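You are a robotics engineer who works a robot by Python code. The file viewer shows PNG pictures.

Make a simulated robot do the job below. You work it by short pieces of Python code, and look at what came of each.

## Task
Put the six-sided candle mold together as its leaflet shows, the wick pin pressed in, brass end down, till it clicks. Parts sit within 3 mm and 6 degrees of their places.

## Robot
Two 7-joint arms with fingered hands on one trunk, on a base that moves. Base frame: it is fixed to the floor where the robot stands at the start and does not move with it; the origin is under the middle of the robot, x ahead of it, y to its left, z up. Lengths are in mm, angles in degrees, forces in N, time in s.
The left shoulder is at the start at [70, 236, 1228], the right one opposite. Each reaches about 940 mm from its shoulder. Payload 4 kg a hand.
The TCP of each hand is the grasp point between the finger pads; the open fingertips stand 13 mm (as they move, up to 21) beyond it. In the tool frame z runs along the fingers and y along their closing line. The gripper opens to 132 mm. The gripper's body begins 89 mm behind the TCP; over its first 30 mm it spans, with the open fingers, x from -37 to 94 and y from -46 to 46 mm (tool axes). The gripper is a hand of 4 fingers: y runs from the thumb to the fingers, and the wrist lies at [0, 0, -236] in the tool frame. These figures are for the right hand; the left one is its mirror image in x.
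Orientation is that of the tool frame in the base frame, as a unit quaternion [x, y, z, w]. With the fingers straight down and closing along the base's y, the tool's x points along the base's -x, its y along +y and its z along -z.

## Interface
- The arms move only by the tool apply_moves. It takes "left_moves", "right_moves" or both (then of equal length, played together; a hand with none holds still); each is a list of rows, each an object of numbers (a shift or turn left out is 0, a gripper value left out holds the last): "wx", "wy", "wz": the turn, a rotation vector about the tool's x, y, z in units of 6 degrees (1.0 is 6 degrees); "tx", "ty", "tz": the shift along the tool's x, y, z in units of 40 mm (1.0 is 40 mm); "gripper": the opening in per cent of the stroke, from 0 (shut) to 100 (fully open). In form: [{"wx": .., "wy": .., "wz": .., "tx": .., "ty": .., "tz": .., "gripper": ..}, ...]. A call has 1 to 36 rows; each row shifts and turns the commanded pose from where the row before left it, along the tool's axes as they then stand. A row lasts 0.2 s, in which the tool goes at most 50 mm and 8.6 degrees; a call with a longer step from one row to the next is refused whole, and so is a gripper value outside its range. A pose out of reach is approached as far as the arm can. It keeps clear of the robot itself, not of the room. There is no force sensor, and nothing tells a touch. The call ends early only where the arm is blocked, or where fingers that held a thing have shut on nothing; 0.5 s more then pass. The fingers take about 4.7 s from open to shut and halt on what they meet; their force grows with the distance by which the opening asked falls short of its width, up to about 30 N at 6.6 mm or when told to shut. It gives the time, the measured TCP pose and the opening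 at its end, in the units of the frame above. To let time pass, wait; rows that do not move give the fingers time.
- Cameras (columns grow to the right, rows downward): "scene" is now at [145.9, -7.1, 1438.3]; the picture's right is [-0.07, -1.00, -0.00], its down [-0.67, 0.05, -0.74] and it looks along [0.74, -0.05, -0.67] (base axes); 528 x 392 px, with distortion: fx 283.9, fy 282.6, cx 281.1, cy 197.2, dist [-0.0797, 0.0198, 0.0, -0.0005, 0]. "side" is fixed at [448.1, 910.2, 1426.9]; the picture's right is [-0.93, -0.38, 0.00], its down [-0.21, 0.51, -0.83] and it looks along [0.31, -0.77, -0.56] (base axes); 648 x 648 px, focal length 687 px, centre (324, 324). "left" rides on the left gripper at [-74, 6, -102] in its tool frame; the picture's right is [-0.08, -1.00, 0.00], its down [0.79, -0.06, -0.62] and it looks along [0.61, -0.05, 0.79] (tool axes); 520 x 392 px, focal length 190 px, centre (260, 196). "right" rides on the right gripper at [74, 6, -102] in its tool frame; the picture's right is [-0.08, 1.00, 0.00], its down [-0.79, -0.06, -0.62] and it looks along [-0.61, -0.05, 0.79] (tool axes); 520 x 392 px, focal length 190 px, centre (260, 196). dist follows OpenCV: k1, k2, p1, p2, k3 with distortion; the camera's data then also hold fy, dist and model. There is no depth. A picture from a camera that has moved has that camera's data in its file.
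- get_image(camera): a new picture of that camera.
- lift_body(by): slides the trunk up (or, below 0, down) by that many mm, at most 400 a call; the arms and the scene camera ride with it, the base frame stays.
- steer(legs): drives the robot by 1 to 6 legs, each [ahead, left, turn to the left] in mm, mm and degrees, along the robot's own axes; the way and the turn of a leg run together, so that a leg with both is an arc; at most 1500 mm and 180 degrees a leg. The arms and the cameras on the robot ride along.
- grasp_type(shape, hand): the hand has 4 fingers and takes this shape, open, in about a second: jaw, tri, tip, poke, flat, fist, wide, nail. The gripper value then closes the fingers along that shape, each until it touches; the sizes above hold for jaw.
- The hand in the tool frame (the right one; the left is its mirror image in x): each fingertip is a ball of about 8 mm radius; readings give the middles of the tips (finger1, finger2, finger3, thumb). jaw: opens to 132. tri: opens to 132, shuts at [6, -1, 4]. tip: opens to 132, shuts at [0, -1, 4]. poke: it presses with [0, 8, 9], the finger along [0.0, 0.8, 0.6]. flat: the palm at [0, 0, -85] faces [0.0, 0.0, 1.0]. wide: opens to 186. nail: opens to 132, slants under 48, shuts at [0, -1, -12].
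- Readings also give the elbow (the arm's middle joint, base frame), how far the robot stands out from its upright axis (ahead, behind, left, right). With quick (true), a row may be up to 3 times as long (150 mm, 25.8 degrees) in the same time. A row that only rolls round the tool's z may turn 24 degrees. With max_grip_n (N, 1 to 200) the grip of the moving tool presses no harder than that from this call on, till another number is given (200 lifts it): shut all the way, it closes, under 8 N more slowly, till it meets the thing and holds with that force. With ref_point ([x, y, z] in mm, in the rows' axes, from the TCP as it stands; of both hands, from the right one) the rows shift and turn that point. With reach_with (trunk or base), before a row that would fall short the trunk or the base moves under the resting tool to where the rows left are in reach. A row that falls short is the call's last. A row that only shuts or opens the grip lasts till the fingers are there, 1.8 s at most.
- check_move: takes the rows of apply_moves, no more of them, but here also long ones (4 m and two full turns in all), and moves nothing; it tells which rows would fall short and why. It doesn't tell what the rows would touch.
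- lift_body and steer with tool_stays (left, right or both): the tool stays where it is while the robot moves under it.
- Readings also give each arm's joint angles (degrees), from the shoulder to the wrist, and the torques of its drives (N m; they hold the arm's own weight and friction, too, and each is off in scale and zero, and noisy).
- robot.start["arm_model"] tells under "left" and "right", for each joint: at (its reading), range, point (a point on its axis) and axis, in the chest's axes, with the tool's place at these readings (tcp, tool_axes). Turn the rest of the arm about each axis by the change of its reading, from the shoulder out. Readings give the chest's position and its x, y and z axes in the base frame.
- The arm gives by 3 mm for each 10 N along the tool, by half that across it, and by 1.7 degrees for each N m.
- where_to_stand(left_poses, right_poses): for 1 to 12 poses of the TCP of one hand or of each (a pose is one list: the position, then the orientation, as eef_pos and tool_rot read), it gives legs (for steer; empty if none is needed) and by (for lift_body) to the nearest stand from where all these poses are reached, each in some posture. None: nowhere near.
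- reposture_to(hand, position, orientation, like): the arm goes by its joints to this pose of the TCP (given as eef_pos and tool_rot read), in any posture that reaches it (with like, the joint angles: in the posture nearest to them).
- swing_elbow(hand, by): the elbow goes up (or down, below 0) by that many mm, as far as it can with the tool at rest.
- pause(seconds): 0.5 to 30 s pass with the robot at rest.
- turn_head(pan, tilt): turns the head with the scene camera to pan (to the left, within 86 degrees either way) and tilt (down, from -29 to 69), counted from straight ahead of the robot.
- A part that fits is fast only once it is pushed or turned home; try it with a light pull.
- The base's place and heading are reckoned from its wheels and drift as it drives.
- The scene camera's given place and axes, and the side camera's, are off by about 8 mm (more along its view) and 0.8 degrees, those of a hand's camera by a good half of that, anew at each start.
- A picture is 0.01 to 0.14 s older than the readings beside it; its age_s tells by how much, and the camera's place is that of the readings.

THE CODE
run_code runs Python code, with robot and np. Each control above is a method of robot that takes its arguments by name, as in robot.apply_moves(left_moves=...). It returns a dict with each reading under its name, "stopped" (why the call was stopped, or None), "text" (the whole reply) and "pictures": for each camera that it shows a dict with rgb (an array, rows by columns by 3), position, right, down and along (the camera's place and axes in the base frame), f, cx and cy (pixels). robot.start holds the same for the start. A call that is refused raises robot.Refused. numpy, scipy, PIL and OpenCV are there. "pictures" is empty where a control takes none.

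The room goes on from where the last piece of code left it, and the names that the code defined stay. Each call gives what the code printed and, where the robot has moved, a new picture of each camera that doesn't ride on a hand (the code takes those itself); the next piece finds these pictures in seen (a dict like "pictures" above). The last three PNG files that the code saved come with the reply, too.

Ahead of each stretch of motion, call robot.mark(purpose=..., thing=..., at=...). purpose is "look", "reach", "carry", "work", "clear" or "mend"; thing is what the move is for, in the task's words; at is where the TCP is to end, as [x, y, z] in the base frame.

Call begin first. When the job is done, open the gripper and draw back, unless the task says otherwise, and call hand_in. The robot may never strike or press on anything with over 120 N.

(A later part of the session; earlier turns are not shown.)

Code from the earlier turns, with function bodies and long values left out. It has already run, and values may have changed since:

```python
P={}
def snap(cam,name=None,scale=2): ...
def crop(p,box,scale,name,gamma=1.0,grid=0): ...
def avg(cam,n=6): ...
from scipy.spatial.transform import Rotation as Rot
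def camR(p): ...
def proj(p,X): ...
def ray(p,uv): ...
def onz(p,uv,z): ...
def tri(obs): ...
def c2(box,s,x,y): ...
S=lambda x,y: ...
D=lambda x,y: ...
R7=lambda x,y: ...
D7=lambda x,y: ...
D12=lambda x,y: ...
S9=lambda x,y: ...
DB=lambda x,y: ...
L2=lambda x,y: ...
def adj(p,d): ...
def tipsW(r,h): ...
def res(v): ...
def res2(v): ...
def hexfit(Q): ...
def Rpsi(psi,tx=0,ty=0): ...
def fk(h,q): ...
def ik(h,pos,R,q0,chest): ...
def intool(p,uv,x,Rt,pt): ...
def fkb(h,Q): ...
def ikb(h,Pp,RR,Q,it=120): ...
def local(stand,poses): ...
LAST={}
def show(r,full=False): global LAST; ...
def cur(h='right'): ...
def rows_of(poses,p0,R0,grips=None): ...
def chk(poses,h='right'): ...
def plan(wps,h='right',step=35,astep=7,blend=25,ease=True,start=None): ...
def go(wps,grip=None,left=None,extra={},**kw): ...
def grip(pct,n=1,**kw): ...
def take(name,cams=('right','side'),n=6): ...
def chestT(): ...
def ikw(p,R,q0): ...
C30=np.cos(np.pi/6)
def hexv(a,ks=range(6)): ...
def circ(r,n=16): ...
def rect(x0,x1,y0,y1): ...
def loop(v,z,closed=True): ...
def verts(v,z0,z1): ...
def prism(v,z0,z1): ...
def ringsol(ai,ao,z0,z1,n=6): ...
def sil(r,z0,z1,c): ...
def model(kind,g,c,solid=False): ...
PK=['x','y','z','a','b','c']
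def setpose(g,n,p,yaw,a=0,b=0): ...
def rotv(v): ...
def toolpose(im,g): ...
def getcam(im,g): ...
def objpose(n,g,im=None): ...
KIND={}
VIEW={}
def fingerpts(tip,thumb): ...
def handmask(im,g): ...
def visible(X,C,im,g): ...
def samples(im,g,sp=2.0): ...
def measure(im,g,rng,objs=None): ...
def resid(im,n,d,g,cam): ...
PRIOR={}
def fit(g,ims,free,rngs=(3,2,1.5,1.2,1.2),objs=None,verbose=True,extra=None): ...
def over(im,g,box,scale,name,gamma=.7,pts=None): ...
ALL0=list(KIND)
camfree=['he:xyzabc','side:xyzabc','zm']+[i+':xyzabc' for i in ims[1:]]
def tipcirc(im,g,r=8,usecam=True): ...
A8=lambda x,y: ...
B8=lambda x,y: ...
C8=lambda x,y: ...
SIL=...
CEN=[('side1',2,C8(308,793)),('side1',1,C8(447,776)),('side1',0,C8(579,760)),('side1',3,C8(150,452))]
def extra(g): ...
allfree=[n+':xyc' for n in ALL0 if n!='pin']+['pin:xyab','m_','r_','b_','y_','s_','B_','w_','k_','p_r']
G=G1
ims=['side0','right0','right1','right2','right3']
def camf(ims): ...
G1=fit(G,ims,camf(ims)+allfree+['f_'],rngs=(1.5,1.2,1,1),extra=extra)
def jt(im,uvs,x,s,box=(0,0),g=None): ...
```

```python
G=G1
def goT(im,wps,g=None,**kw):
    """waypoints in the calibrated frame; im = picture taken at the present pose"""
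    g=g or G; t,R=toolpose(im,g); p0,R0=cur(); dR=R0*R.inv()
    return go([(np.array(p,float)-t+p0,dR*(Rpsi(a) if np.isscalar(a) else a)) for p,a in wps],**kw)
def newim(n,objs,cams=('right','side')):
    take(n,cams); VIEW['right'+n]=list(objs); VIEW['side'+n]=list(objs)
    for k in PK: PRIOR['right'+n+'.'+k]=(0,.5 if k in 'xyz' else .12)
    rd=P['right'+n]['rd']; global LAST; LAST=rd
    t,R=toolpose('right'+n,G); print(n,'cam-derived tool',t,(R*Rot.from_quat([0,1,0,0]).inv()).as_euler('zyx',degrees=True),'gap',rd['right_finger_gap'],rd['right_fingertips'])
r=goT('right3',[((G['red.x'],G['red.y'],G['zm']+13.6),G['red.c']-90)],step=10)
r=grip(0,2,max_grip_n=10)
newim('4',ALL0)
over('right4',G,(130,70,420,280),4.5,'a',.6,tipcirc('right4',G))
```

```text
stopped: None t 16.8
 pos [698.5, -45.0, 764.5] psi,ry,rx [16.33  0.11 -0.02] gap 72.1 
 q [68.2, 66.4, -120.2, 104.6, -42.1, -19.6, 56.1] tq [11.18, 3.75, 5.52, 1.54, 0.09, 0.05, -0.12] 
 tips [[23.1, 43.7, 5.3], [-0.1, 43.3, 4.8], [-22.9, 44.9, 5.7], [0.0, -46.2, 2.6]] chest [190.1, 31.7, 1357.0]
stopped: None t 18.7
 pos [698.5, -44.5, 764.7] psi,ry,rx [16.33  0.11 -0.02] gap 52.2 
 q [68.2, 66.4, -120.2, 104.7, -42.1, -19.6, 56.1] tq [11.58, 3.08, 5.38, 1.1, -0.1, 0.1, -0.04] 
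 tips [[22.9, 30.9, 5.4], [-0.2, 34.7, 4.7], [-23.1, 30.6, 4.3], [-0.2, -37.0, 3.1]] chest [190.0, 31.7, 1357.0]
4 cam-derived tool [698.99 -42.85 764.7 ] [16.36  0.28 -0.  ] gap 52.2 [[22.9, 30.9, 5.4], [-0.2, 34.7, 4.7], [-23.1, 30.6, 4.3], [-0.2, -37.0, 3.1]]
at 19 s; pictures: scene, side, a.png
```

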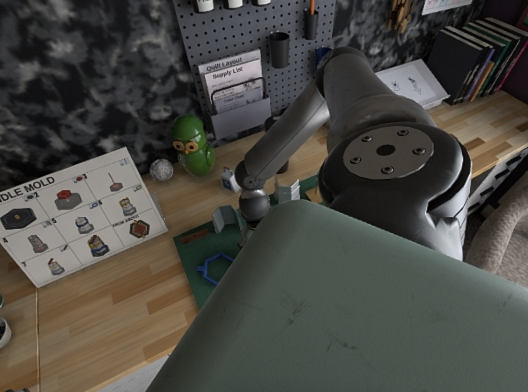

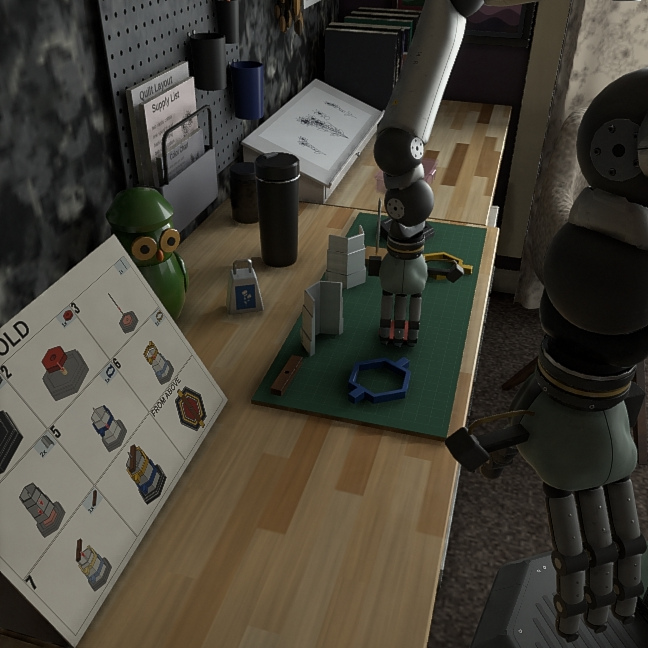

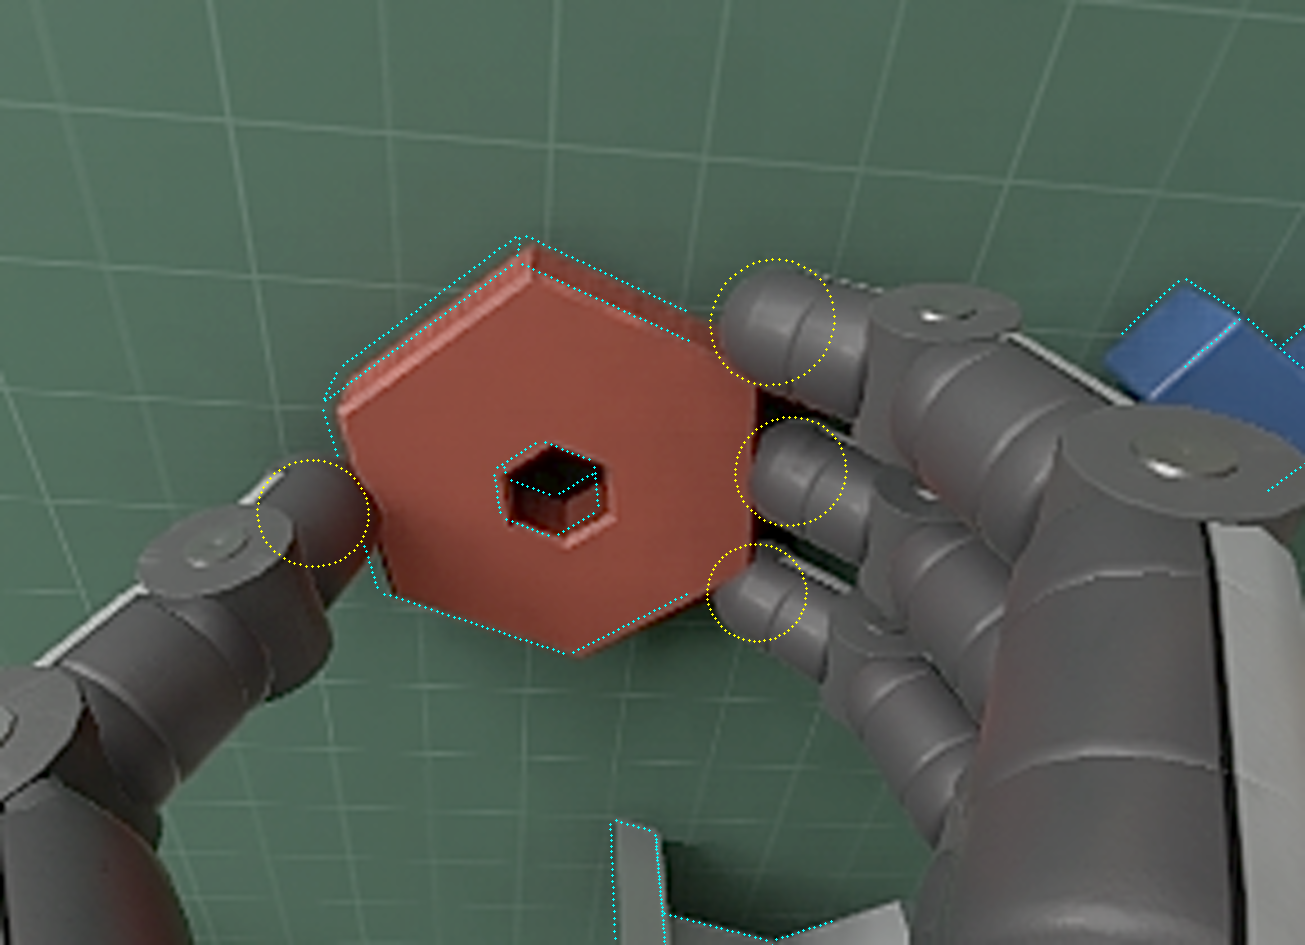

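```python
s=open('fitlib.py').read()
s=s.replace("    p=P[im]; R=Rot.from_matrix(camR(p)@MR.T); t=p['position']-R.apply(MT)\n","""    p=P[im]
    if 'tp' not in p:
        R=Rot.from_matrix(camR(p)@MR.T); t=p['position']-R.apply(MT)
        p['tp']=(.3*t+.7*np.array(p['rd']['right_eef_pos']),Rot.concatenate([R,Rot.from_quat(p['rd']['right_tool_rot'])]).mean([.4,.6]))
    t,R=p['tp']
""")
i=s.index('def fingerpts'); j=s.index('def handmask')
s=s[:i]+'''def fingerpts(tip,thumb):
    s=-1 if thumb else 1; y=s*tip[1]; T=np.array(FTAB[int(thumb)]); v=[np.interp(y,T[:,0],T[:,k]) for k in range(1,5)]
    return np.array([[tip[0],s*q[0],q[1]] for q in [(y,tip[2]),v[:2],v[2:],(33,-90)]])
'''+s[j:]
open('fitlib.py','w').write(s); exec(s)
print(jt('right4',[(948,309),(1187,459)],32,4.5,(130,70)),jt('right4',[(216,547),(-10,727)],10.5,4.5,(130,70)))
FTAB=[[(8,25,-15,42,-42),(31,46,-16,54,-47),(44,54.5,-18.5,58,-50),(74,66.6,-21,59,-49.4)],[(10,19,-18,40,-42),(37,42,-19,55,-48),(46,48,-19.7,59.5,-50),(76,69,-17.5,56,-47.6)]]
robot.mark(purpose='carry',thing='red floor plate onto the post of the mold base',at=[807.5,-433,785])
zm=G['zm']; p0,_=cur()
r=go([((p0[0],p0[1]-3,zm+45),16.4),((695,-130,zm+65),15),((705,-385,zm+65),12),((807.5,-433,zm+56),11)],step=32,blend=40)
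KIND['h_red']='red'; setpose(G,'h_red',(0,0,-13.4),90)
newim('5',[n for n in ALL0 if n!='red']+['h_red'])
over('right5',G,(100,20,440,300),4,'a',.5)
```

```text
[[ 32.    45.29 -15.79]
 [ 32.    52.68 -47.36]] [[ 10.5  -40.8  -19.05]
 [ 10.5  -54.21 -46.81]]
stopped: None t 22.5
 pos [808.3, -430.0, 806.6] psi,ry,rx [11.14 -0.26 -0.32] gap 52.2 
 q [66.5, 92.9, -128.7, 68.7, -29.4, 19.4, 16.3] tq [2.52, 7.36, 3.82, -2.44, 0.03, -0.02, -0.1] 
 tips [[22.9, 30.9, 5.4], [-0.2, 34.7, 4.7], [-23.1, 30.6, 4.3], [-0.2, -37.0, 3.1]] chest [190.0, 29.6, 1357.3]
5 cam-derived tool [ 808.33 -430.09  806.77] [11.1  -0.29 -0.26] gap 52.2 [[22.9, 30.9, 5.4], [-0.2, 34.7, 4.7], [-23.1, 30.6, 4.3], [-0.2, -37.0, 3.1]]
at 23 s; pictures: scene, side, a.png
```

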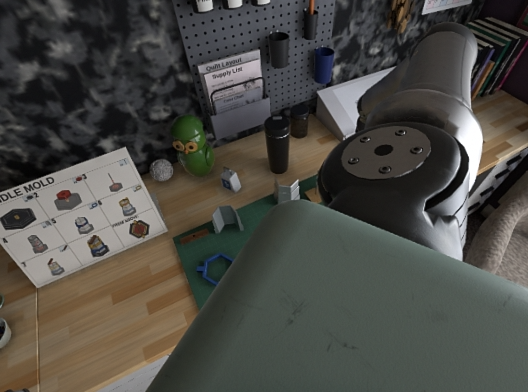

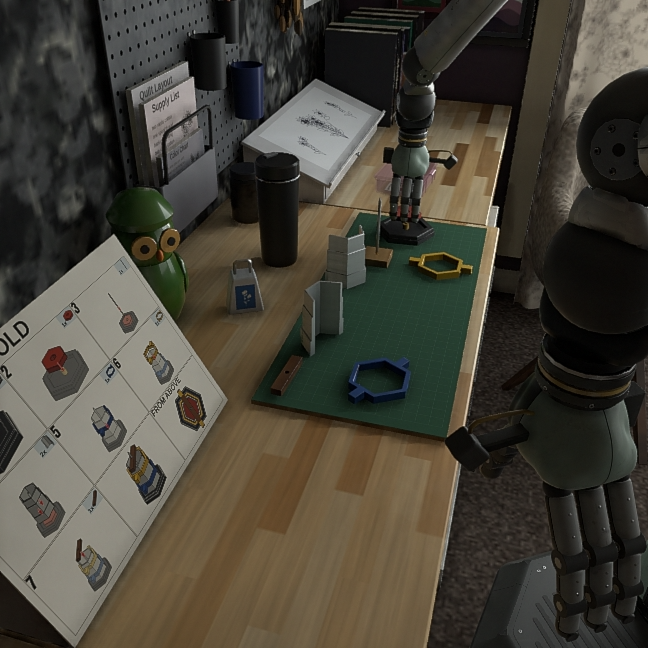

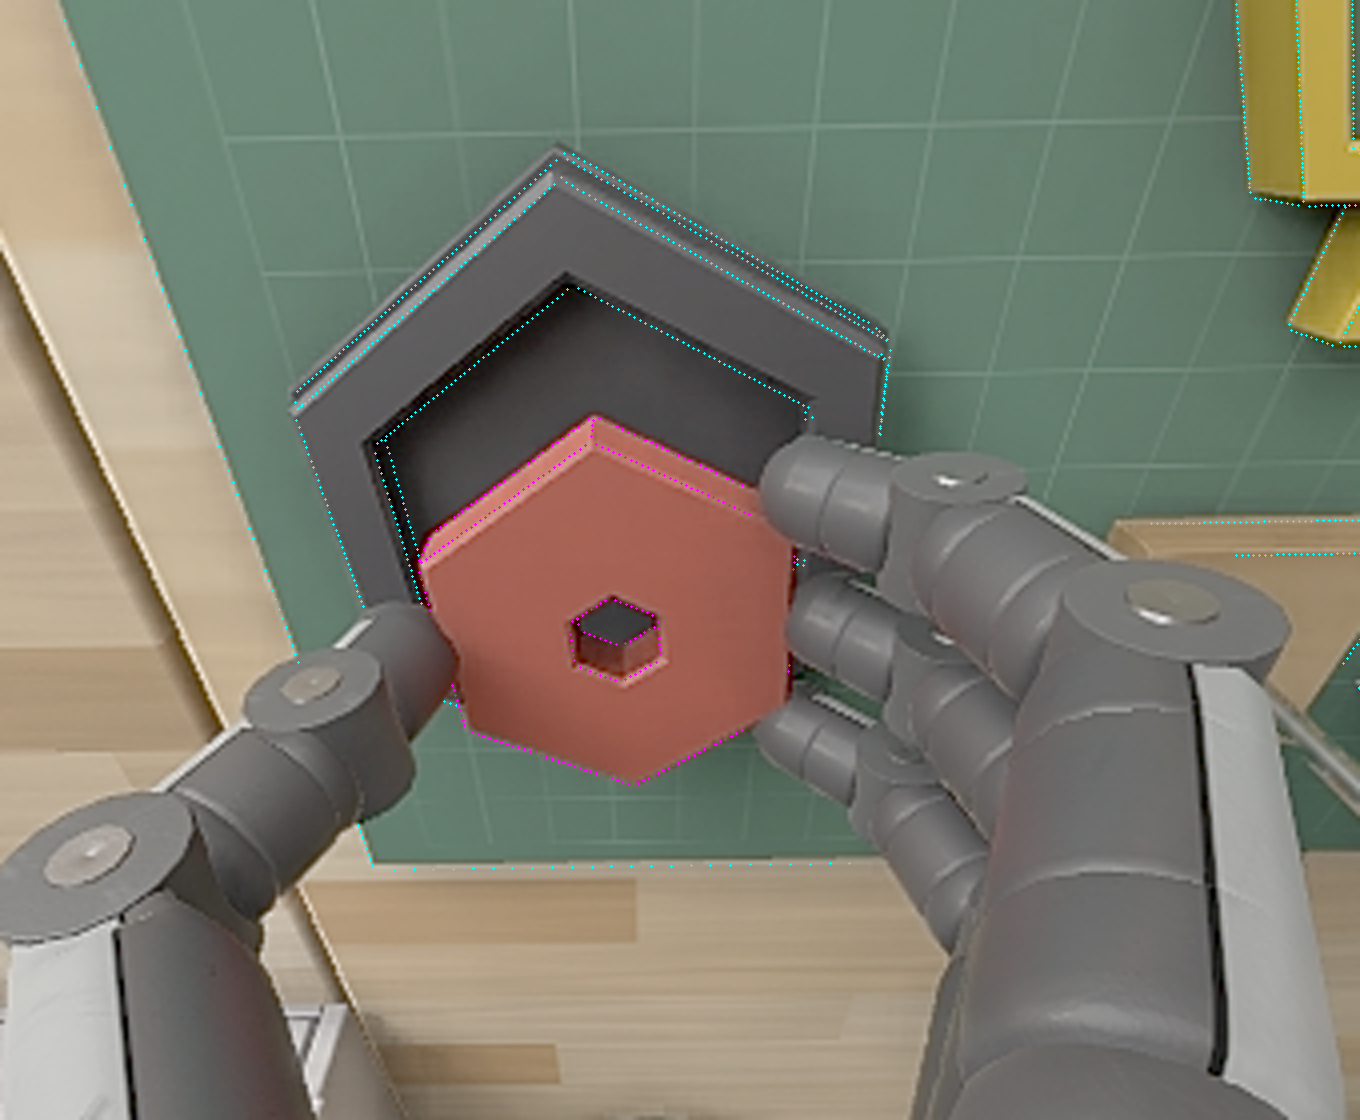

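```python
VIEW['right4']=[n for n in ALL0 if n!='red']+['h_red']
ims=['side0','right0','right1','right2','right3','right4','right5']
G['B_i']=41.3
for im in ims[2:]:
    for k in PK: G[im+'.'+k]=0
G1=fit(G,ims,[i+':xyzabc' for i in ims[1:]],rngs=(2.5,2,1.5),verbose=False)
G1=fit(G1,ims,camf(ims)+allfree+['f_','h_red:xyzabc'],rngs=(1.5,1.2,1,1),extra=extra)
over('right5',G1,(160,45,340,225),7,'a',.45)
def rel(n,tgt,im,g):
    p,R=objpose(n,g,im); q,Q=objpose(tgt,g,im); print(n,'world',p,'rel',p-q,'yaw,tilt',R.as_euler('zyx',degrees=True),'axis',R.apply([0,0,1])*100,'| tgt yaw',Q.as_euler('zyx',degrees=True)[0]); return p,R
rel('h_red','base','right5',G1)
```

```text
he.x=-3.60(0.39) y=2.55(0.39) z=-2.60(0.47) a=-0.54(0.06) b=-0.35(0.07) c=0.46(0.09)
 side.x=-7.26(1.80) y=10.16(1.73) z=3.86(1.72) a=-0.41(0.05) b=0.71(0.08) c=0.75(0.08)
 zm=750.67(0.57)
 right0.x=2.18(0.98) y=2.56(1.08) z=-0.26(0.74) a=-0.01(0.10) b=-0.01(0.11) c=0.60(0.11)
 right1.x=0.48(0.56) y=-0.33(0.54) z=-1.00(0.52) a=-0.05(0.09) b=-0.02(0.09) c=0.01(0.07)
 right2.x=0.13(0.34) y=0.04(0.33) z=-0.07(0.32) a=0.07(0.07) b=-0.02(0.09) c=-0.05(0.07)
 right3.x=0.43(0.31) y=-0.05(0.31) z=-0.07(0.29) a=0.03(0.07) b=0.06(0.09) c=-0.01(0.07)
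 right4.x=-0.64(0.31) y=0.07(0.31) z=0.13(0.30) a=0.03(0.07) b=0.02(0.08) c=-0.03(0.07)
 right5.x=0.14(0.47) y=-0.04(0.45) z=0.27(0.35) a=-0.04(0.09) b=-0.06(0.09) c=-0.02(0.08)
 red.x=697.99(0.48) y=-44.30(0.44) c=106.35(0.38)
 blue.x=684.06(0.54) y=96.54(0.54) c=68.77(0.12)
 yel.x=693.99(0.53) y=-307.23(0.48) c=6.76(0.15)
 A.x=801.28(0.56) y=30.91(0.49) c=-14.40(0.17)
 Bs.x=859.94(0.57) y=-193.31(0.48) c=149.37(0.13)
 base.x=806.76(0.66) y=-433.73(0.55) c=41.45(0.17)
 bar.x=823.58(0.70) y=142.92(0.71) c=93.76(0.49)
 blk.x=824.02(0.57) y=-287.90(0.52) c=7.27(0.33)
 mat.x=747.41(0.51) y=-161.23(0.47) c=7.18(0.09)
 pin.x=823.57(0.69) y=-287.17(0.70) a=0.21(0.33) b=0.31(0.26)
 m_w=149.01(0.28) m_L=358.28(0.49)
 r_a=29.18(0.09) r_i=7.28(0.08) r_h=10.95(0.25)
 b_i=38.61(0.10) b_o=44.94(0.11) b_h=13.80(0.12) b_L=66.43(0.21) b_w=7.03(0.12)
 y_i=35.25(0.11) y_o=41.87(0.10) y_h=13.83(0.14) y_L=63.36(0.22) y_w=6.34(0.12)
 s_i=29.97(0.15) s_a1=40.03(0.15) s_a2=37.08(0.14) s_a3=33.96(0.16) s_h1=29.53(0.17) s_h2=73.35(0.21) s_h3=104.06(0.28) s_g=-0.00(0.20)
 B_a=54.08(0.17) B_o=52.63(0.16) B_i=40.82(0.15) B_f=12.92(0.40) B_h=19.79(0.34) B_r=6.87(0.53) B_q=2.17(0.71) B_p=24.17(0.57)
 w_L=45.92(0.48) w_w=9.40(0.22) w_h=11.11(0.50) w_r=3.07(0.39)
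 k_w=27.86(0.12) k_h=15.46(0.16)
 p_r=2.90(0.07)
 f_r=7.83(0.26) f_t=9.48(0.33)
 h_red.x=0.46(0.45) y=0.16(0.34) z=-14.56(0.69) a=-0.15(0.49) b=-1.00(0.45) c=90.15(0.29)
{'side0': (1340, 0.18), 'right0': (631, 0.14), 'right1': (1038, 0.14), 'right2': (1556, 0.13), 'right3': (1046, 0.13), 'right4': (897, 0.13), 'right5': (1324, 0.14)}
h_red world [ 808.98 -429.96  792.49] rel [ 2.22  3.77 41.81] yaw,tilt [101.23  -1.37  -0.26] axis [-2.39  0.45 99.97] | tgt yaw 41.44554569169726
at 23 s; pictures: a.png
```

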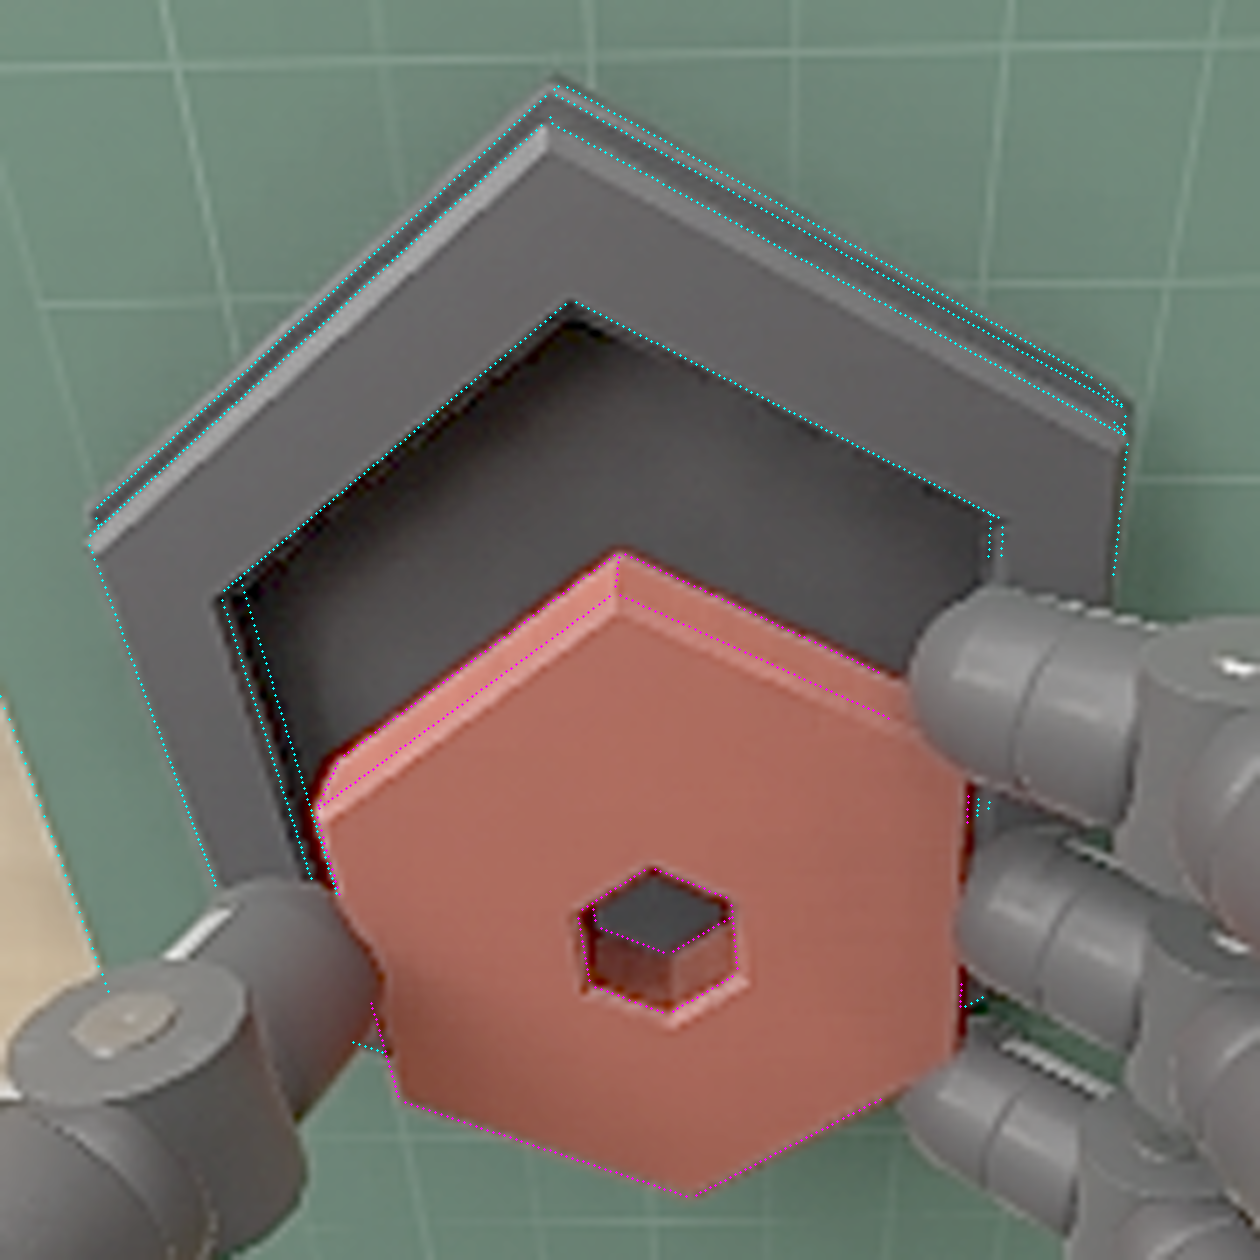

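```python
s=open('fitlib.py').read()
i=s.index('def model('); j=s.index("PK=['x'")
s=s[:i]+'''def hs(v,z0,z1):
    e=np.roll(v,-1,0)-v; N=np.c_[e[:,1],-e[:,0],np.zeros(len(v))]; N/=np.linalg.norm(N,axis=1,keepdims=True)+1e-12; D=(N[:,:2]*v).sum(1)
    return np.r_[N,[[0,0,1],[0,0,-1]]],np.r_[D,z1,-z0]
def lsol(pr,n=6):
    pr=np.array(pr,float); e=np.roll(pr,-1,0)-pr; ok=np.linalg.norm(e,axis=1)>1e-6; m=np.c_[e[:,1],-e[:,0]][ok]; m/=np.linalg.norm(m,axis=1,keepdims=True); D=(m*pr[ok]).sum(1); out=[]
    for k in range(n):
        a=np.radians(-60+60*k); b=np.radians(120)
        out.append((np.r_[np.c_[m[:,0]*np.cos(a),m[:,0]*np.sin(a),m[:,1]],[[np.cos(a+b),np.sin(a+b),0],[np.cos(a-b),np.sin(a-b),0]]],np.r_[D,0,0]))
    return out
def ledge(pr,vs,n=6):
    E=[loop(hexv(a,range(n+1)),z,False) for a,z in pr]
    for i,j in vs:
        ks=range(6 if n==6 else n+1); E.append(np.stack([np.c_[hexv(pr[i][0],ks),np.full(len(ks),pr[i][1])],np.c_[hexv(pr[j][0],ks),np.full(len(ks),pr[j][1])]],1))
    return E
def model(kind,g,c,solid=False):
    if kind=='red':
        ai,ao,h,ch,cb=g['r_i'],g['r_a'],g['r_h'],abs(g['r_c']),abs(g['r_b'])
        pr=[(ai,cb),(ai+cb,0),(ao,0),(ao,h-ch),(ao-ch,h),(ai+ch,h),(ai,h-ch)]
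        if solid: return lsol(pr)
        E=ledge(pr,[(2,3),(0,6)])
    elif kind in('blue','yel'):
        k=kind[0]; ai,ao,h,L,w,ch,cb=[abs(g[k+'_'+s]) for s in('i','o','h','L','w','c','b')]
        pr=[(ai,cb),(ai+cb,0),(ao,0),(ao,h-ch),(ao-ch,h),(ai+ch,h),(ai,h-ch)]
        if solid: return lsol(pr)+[hs(rect(ao-ch-.5,L,-w,w),0,h+.02),hs(rect(-L,-ao+ch+.5,-w,w),0,h+.02)]
        E=ledge(pr,[(2,3),(0,6)])
        for sg in(1,-1):
            v=np.array([[ao,-w],[L,-w],[L,w],[ao,w]])*sg; E+=[loop(v,0,False),loop(v,h,False),verts(v,0,h)]
    elif kind=='shell':
        ai=g['s_i']; A=[g['s_a1'],g['s_a2'],g['s_a3']]; H=[0,g['s_h1'],g['s_h2'],g['s_h3']]; c1,c2_,c3=abs(g['s_c1']),abs(g['s_c2']),abs(g['s_c3'])
        p1=[(ai,0),(A[0],0),(A[0],H[1]-c1),(A[0]-c1,H[1])]; p2=[(A[1],H[1]),(A[1],H[2]-c2_),(A[1]-c2_,H[2])]; p3=[(A[2],H[2]),(A[2],H[3]-c3),(A[2]-c3,H[3]),(ai,H[3])]
        if solid: return lsol(p1+[(ai,H[1])],3)+lsol([(ai,H[1])]+p2+[(ai,H[2])],3)+lsol([(ai,H[2])]+p3,3)
        pr=p1+p2+p3; E=ledge(pr,[(1,2),(4,5),(7,8),(10,0)],3)
        E+=[loop(np.array([[0,ai],[0,A[0]]])*sg/C30,0,False) for sg in(1,-1)]
    elif kind=='base':
        ch,cf=abs(g['B_c']),abs(g['B_d']); f=g['B_f']; h=g['B_h']
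        p1=[(g['B_a'],0),(g['B_a'],f-cf),(g['B_a']-cf,f)]; p2=[(g['B_i'],f),(g['B_o'],f),(g['B_o'],h-ch),(g['B_o']-ch,h),(g['B_i']+ch,h),(g['B_i'],h-ch)]
        if solid: return lsol([(0,0)]+p1+[(0,f)])+lsol(p2)+[hs(circ(g['B_r']*.97),f,g['B_p'])]
        E=ledge(p1,[(0,1)])+ledge(p2,[(1,2),(5,0)])+[loop(circ(g['B_r']),g['B_p']),loop(circ(g['B_r']),f),loop(circ(g['B_q']),g['B_p']),sil(g['B_r'],f,g['B_p'],c)]
    elif kind=='bar':
        v=rect(-g['w_L'],g['w_L'],-g['w_w'],g['w_w'])
        if solid: return [hs(v,0,g['w_h'])]
        E=prism(v,0,g['w_h'])+[loop(circ(g['w_r']),g['w_h'])]
    elif kind=='blk':
        v=rect(-g['k_w'],g['k_w'],-g['k_w'],g['k_w'])
        if solid: return [hs(v,0,g['k_h'])]
        E=prism(v,0,g['k_h'])
    elif kind=='pin':
        if solid: return [hs(circ(g['p_r']*.97,8),0,g['p_L'])]
        E=[sil(g['p_r'],g.get('p_0',0),g['p_L']-6,c)]
    elif kind=='mat':
        if solid: return []
        E=[loop(rect(-g['m_w'],g['m_w'],-g['m_L'],g['m_L']),0)]
    return np.concatenate(E)
'''+s[j:]
i=s.index("        for v,z0,z1 in model(KIND[n],g,c,True):"); j=s.index("            den=d@N.T")
s=s[:i]+"        for N,D in model(KIND[n],g,c,True):\n"+s[j:]
open('fitlib.py','w').write(s); exec(s)
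G=G1; G.update(r_c=1.2,r_b=0,b_c=1.2,b_b=0,y_c=1.2,y_b=0,s_c1=0.5,s_c2=1.2,s_c3=1.2,B_c=1.2,B_d=1.2,r_h=11.8,B_h=20.5,B_i=41,B_a=54.5,b_i=38,y_i=35,b_h=14,y_h=14,s_h3=104.5)
fr=[n+':xyc' for n in ALL0 if n!='pin']+['pin:xyab','m_','s_','B_','w_','k_','p_r']+[k for k in G if k[:2] in('r_','b_','y_') and k[2:]!='b']
G1=fit(G,ims,camf(ims)+fr+['f_','h_red:xyzabc'],rngs=(1.2,1,1,.8,.8,.8),extra=extra)
over('right5',G1,(160,45,340,225),7,'a',.45); rel('h_red','base','right5',G1)
over('right3',G1,(350,100,510,225),7,'b',.6);over('right3',G1,(0,190,150,330),7,'c',.9)
```

```text
he.x=-3.60(0.38) y=2.51(0.39) z=-2.57(0.47) a=-0.55(0.06) b=-0.35(0.07) c=0.44(0.09)
 side.x=-8.72(1.75) y=9.68(1.68) z=4.40(1.66) a=-0.38(0.05) b=0.70(0.08) c=0.83(0.08)
 zm=750.63(0.57)
 right0.x=1.98(0.93) y=2.66(1.03) z=-0.21(0.73) a=-0.04(0.09) b=-0.02(0.11) c=0.58(0.10)
 right1.x=0.28(0.55) y=-0.54(0.53) z=-0.97(0.49) a=-0.04(0.09) b=-0.04(0.09) c=0.03(0.07)
 right2.x=0.10(0.34) y=0.07(0.33) z=-0.18(0.31) a=0.07(0.07) b=-0.04(0.09) c=-0.05(0.06)
 right3.x=0.50(0.31) y=0.01(0.30) z=-0.15(0.29) a=0.03(0.07) b=0.04(0.09) c=-0.02(0.06)
 right4.x=-0.57(0.31) y=0.10(0.31) z=0.13(0.29) a=0.01(0.07) b=0.03(0.08) c=-0.03(0.07)
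 right5.x=0.10(0.47) y=-0.09(0.45) z=0.38(0.34) a=0.00(0.08) b=-0.03(0.09) c=-0.03(0.07)
 red.x=698.45(0.47) y=-43.89(0.43) c=106.53(0.31)
 blue.x=684.06(0.53) y=96.57(0.53) c=68.79(0.12)
 yel.x=694.10(0.52) y=-307.00(0.48) c=6.72(0.14)
 A.x=801.25(0.54) y=30.96(0.48) c=-14.37(0.17)
 Bs.x=860.01(0.54) y=-193.13(0.47) c=149.40(0.12)
 base.x=807.77(0.65) y=-433.72(0.55) c=41.48(0.13)
 bar.x=823.43(0.69) y=142.94(0.71) c=93.81(0.50)
 blk.x=824.00(0.57) y=-287.71(0.51) c=7.08(0.34)
 mat.x=747.43(0.51) y=-161.24(0.47) c=7.19(0.09)
 pin.x=823.65(0.70) y=-287.10(0.71) a=0.22(0.35) b=0.31(0.27)
 m_w=149.01(0.28) m_L=358.28(0.48)
 s_i=29.96(0.11) s_a1=40.03(0.10) s_a2=37.11(0.10) s_a3=34.07(0.11) s_h1=29.60(0.14) s_h2=74.40(0.18) s_h3=104.35(0.25) s_g=-0.00(3.00) s_c1=0.01(0.09) s_c2=1.10(0.11) s_c3=1.40(0.15)
 B_a=54.92(0.16) B_o=53.40(0.15) B_i=41.57(0.14) B_f=12.21(0.31) B_h=20.33(0.24) B_r=6.85(0.58) B_q=2.14(0.73) B_p=23.86(0.58) B_c=1.58(0.08) B_d=1.50(0.10)
 w_L=45.88(0.49) w_w=9.43(0.23) w_h=11.14(0.51) w_r=3.08(0.40)
 k_w=27.88(0.13) k_h=15.49(0.16)
 p_r=2.92(0.07)
 r_a=29.49(0.08) r_i=7.12(0.07) r_h=11.27(0.20)
 b_i=38.60(0.09) b_o=44.90(0.10) b_h=13.81(0.10) b_L=66.40(0.22) b_w=7.02(0.12)
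 y_i=35.38(0.09) y_o=41.83(0.09) y_h=13.95(0.12) y_L=63.23(0.23) y_w=6.32(0.12)
 r_c=1.01(0.05)
 b_c=0.01(0.06)
 y_c=0.01(0.06)
 f_r=7.84(0.26) f_t=9.47(0.33)
 h_red.x=0.41(0.43) y=0.38(0.33) z=-13.80(0.61) a=0.06(0.34) b=0.11(0.35) c=90.27(0.24)
{'side0': (1819, 0.2), 'right0': (931, 0.19), 'right1': (1558, 0.18), 'right2': (2247, 0.17), 'right3': (1511, 0.09), 'right4': (1322, 0.16), 'right5': (1959, 0.1)}
h_red world [ 808.84 -429.79  793.36] rel [ 1.07  3.93 42.73] yaw,tilt [101.35  -0.21  -0.22] axis [ -0.36   0.39 100.  ] | tgt yaw 41.47688467635289
at 23 s; pictures: a.png, b.png, c.png
```

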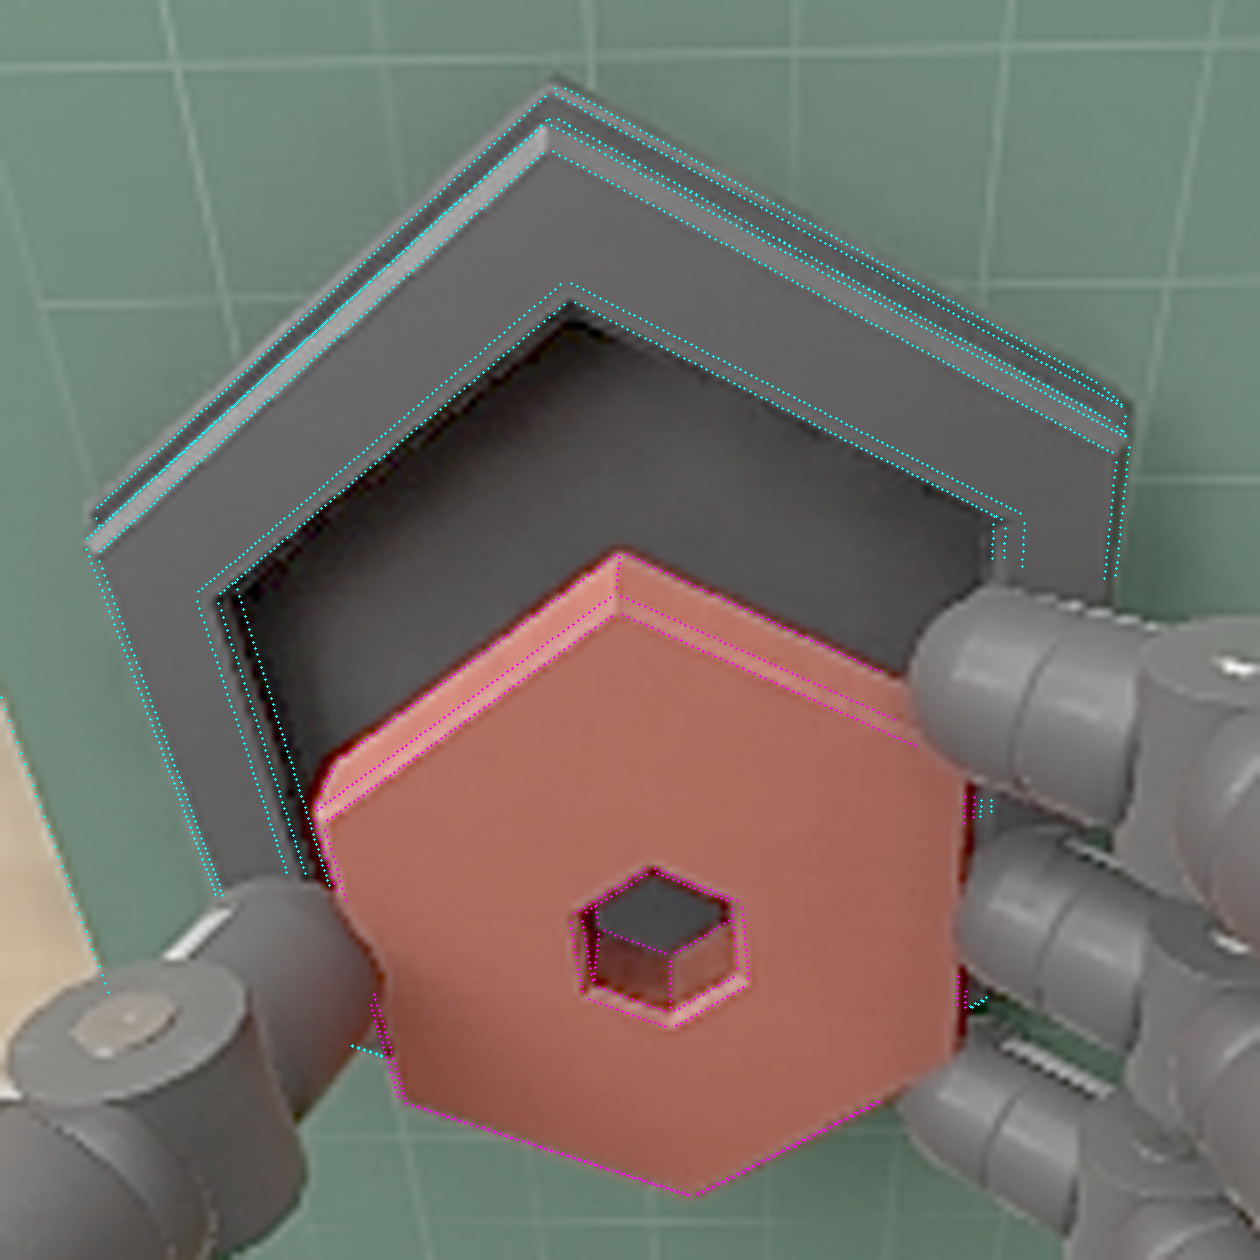

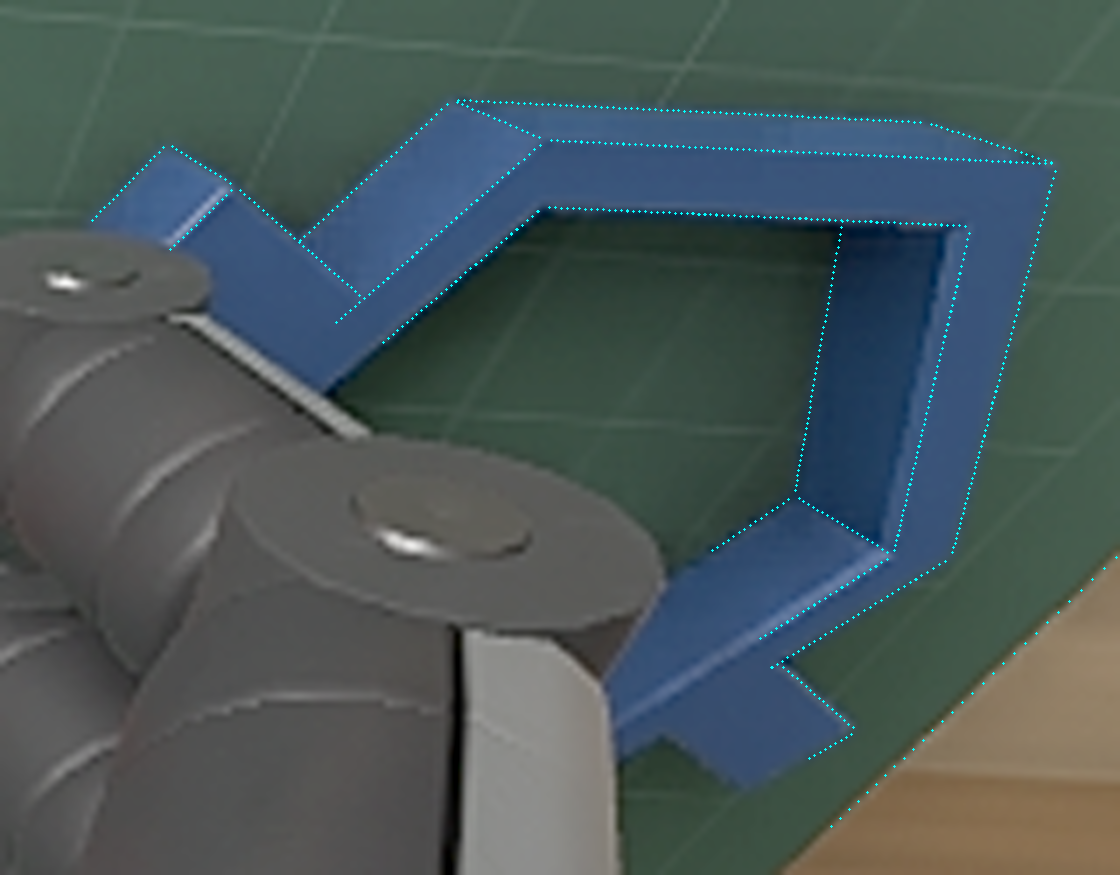

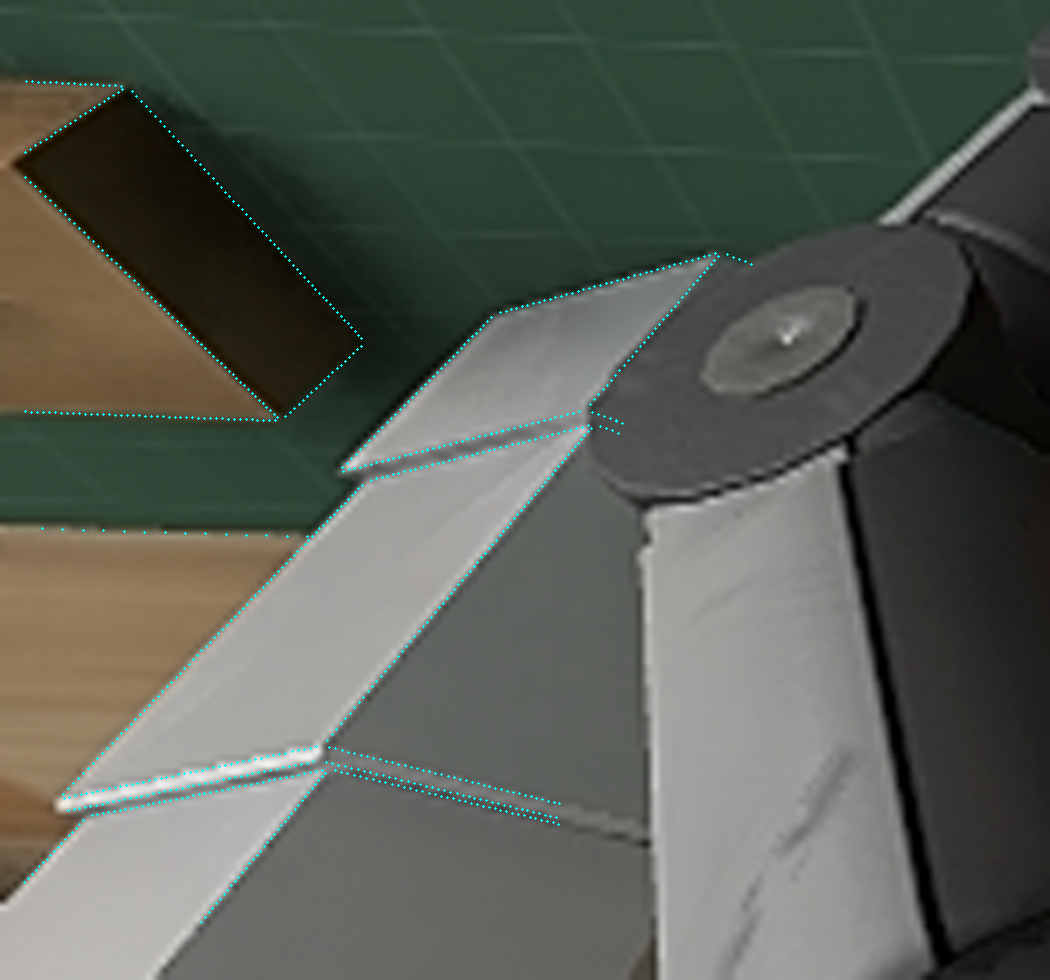

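```python
s=open('fitlib.py').read()
s=s.replace("(g['B_i']+ch,h),(g['B_i'],h-ch)]","(g['B_i']+g['B_e'],h),(g['B_i'],h-g['B_e'])]")
s=s.replace("""'c','b')]
        pr=[(ai,cb),(ai+cb,0),(ao,0),(ao,h-ch),(ao-ch,h),(ai+ch,h),(ai,h-ch)]""","""'c','b')]
        pr=[(ai,cb),(ai+cb,0),(ao,0),(ao,h),(ai+ch,h),(ai,h-ch)]""")
s=s.replace("""h+.02)]
        E=ledge(pr,[(2,3),(0,6)])""","""h+.02)]
        E=ledge(pr,[(2,3),(0,5)])""")
open('fitlib.py','w').write(s); exec(s)
G=G1; G.update(B_e=1.5,B_i=40.6,b_i=37.7,y_i=34.7,b_c=1,y_c=1,b_b=1,y_b=1,B_a=55.6,s_c1=0)
fr=[n+':xyc' for n in ALL0 if n!='pin']+['pin:xyab','m_','B_','w_','k_','p_r']+[k for k in G if k[:2] in('r_','b_','y_','s_') and k not in('r_b','s_c1','s_g')]
G1=fit(G,ims,camf(ims)+fr+['f_','h_red:xyzabc'],rngs=(1,1,.8,.8,.8,.8),extra=extra)
over('right5',G1,(165,50,330,180),8,'a',.45); rel('h_red','base','right5',G1)
a=P['right5']['rgb'].astype(float); crop(np.clip(a*4,0,255),(165,50,330,180),8,'b')
over('side0',G1,(375,205,440,250),18,'c',.45)
```

```text
he.x=-3.61(0.39) y=2.40(0.39) z=-2.62(0.47) a=-0.57(0.06) b=-0.35(0.07) c=0.42(0.09)
 side.x=-8.25(1.77) y=8.97(1.70) z=4.85(1.68) a=-0.34(0.05) b=0.71(0.08) c=0.82(0.08)
 zm=750.70(0.57)
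 right0.x=2.13(0.95) y=2.96(1.07) z=-0.29(0.73) a=-0.07(0.09) b=-0.01(0.11) c=0.55(0.11)
 right1.x=0.32(0.55) y=-0.43(0.53) z=-0.82(0.50) a=-0.04(0.09) b=-0.03(0.09) c=-0.00(0.07)
 right2.x=0.14(0.34) y=0.08(0.33) z=-0.21(0.32) a=0.08(0.07) b=-0.02(0.09) c=-0.06(0.07)
 right3.x=0.48(0.31) y=0.01(0.30) z=-0.19(0.29) a=0.03(0.07) b=0.03(0.09) c=-0.01(0.07)
 right4.x=-0.60(0.31) y=0.07(0.31) z=0.11(0.30) a=0.02(0.07) b=0.01(0.08) c=-0.01(0.07)
 right5.x=0.10(0.47) y=-0.09(0.45) z=0.42(0.34) a=0.00(0.08) b=-0.01(0.09) c=-0.02(0.08)
 red.x=698.44(0.47) y=-43.92(0.43) c=106.55(0.31)
 blue.x=683.90(0.54) y=96.44(0.53) c=68.93(0.12)
 yel.x=694.16(0.52) y=-306.87(0.48) c=6.73(0.15)
 A.x=801.27(0.54) y=31.01(0.48) c=-14.32(0.17)
 Bs.x=859.95(0.54) y=-192.96(0.47) c=149.45(0.13)
 base.x=807.83(0.65) y=-433.74(0.55) c=41.52(0.13)
 bar.x=823.41(0.69) y=143.08(0.71) c=93.79(0.51)
 blk.x=823.96(0.57) y=-287.49(0.51) c=7.11(0.34)
 mat.x=747.40(0.51) y=-161.24(0.47) c=7.20(0.09)
 pin.x=823.62(0.70) y=-286.93(0.71) a=0.25(0.35) b=0.35(0.27)
 m_w=148.98(0.28) m_L=358.31(0.49)
 B_a=55.76(0.16) B_o=53.47(0.15) B_i=40.40(0.15) B_f=12.14(0.32) B_h=20.03(0.25) B_r=6.86(0.57) B_q=2.10(0.70) B_p=23.39(0.58) B_c=1.62(0.08) B_d=2.28(0.10) B_e=1.41(0.13)
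 w_L=45.83(0.48) w_w=9.40(0.23) w_h=11.29(0.51) w_r=3.07(0.39)
 k_w=27.86(0.13) k_h=15.45(0.16)
 p_r=2.91(0.07)
 r_a=29.48(0.08) r_i=7.13(0.07) r_h=11.25(0.20)
 b_i=37.69(0.10) b_o=44.86(0.11) b_h=13.87(0.14) b_L=66.33(0.23) b_w=7.08(0.11)
 y_i=34.55(0.10) y_o=41.79(0.09) y_h=13.85(0.14) y_L=63.11(0.24) y_w=6.37(0.13)
 s_i=29.96(0.11) s_a1=40.04(0.10) s_a2=37.12(0.10) s_a3=34.09(0.11) s_h1=29.60(0.14) s_h2=74.36(0.18) s_h3=104.30(0.26)
 r_c=1.00(0.05)
 b_c=0.94(0.07) b_b=1.01(0.19)
 y_c=1.00(0.10) y_b=0.78(0.23)
 s_c2=1.10(0.11) s_c3=1.41(0.15)
 f_r=7.83(0.26) f_t=9.45(0.33)
 h_red.x=0.40(0.43) y=0.34(0.33) z=-13.74(0.62) a=0.06(0.34) b=0.12(0.35) c=90.29(0.24)
{'side0': (1685, 0.2), 'right0': (843, 0.18), 'right1': (1405, 0.18), 'right2': (1985, 0.17), 'right3': (1398, 0.08), 'right4': (1224, 0.09), 'right5': (1919, 0.09)}
h_red world [ 808.83 -429.83  793.46] rel [ 1.    3.91 42.76] yaw,tilt [101.37  -0.18  -0.22] axis [ -0.31   0.38 100.  ] | tgt yaw 41.515308852404246
at 23 s; pictures: a.png, b.png, c.png
```

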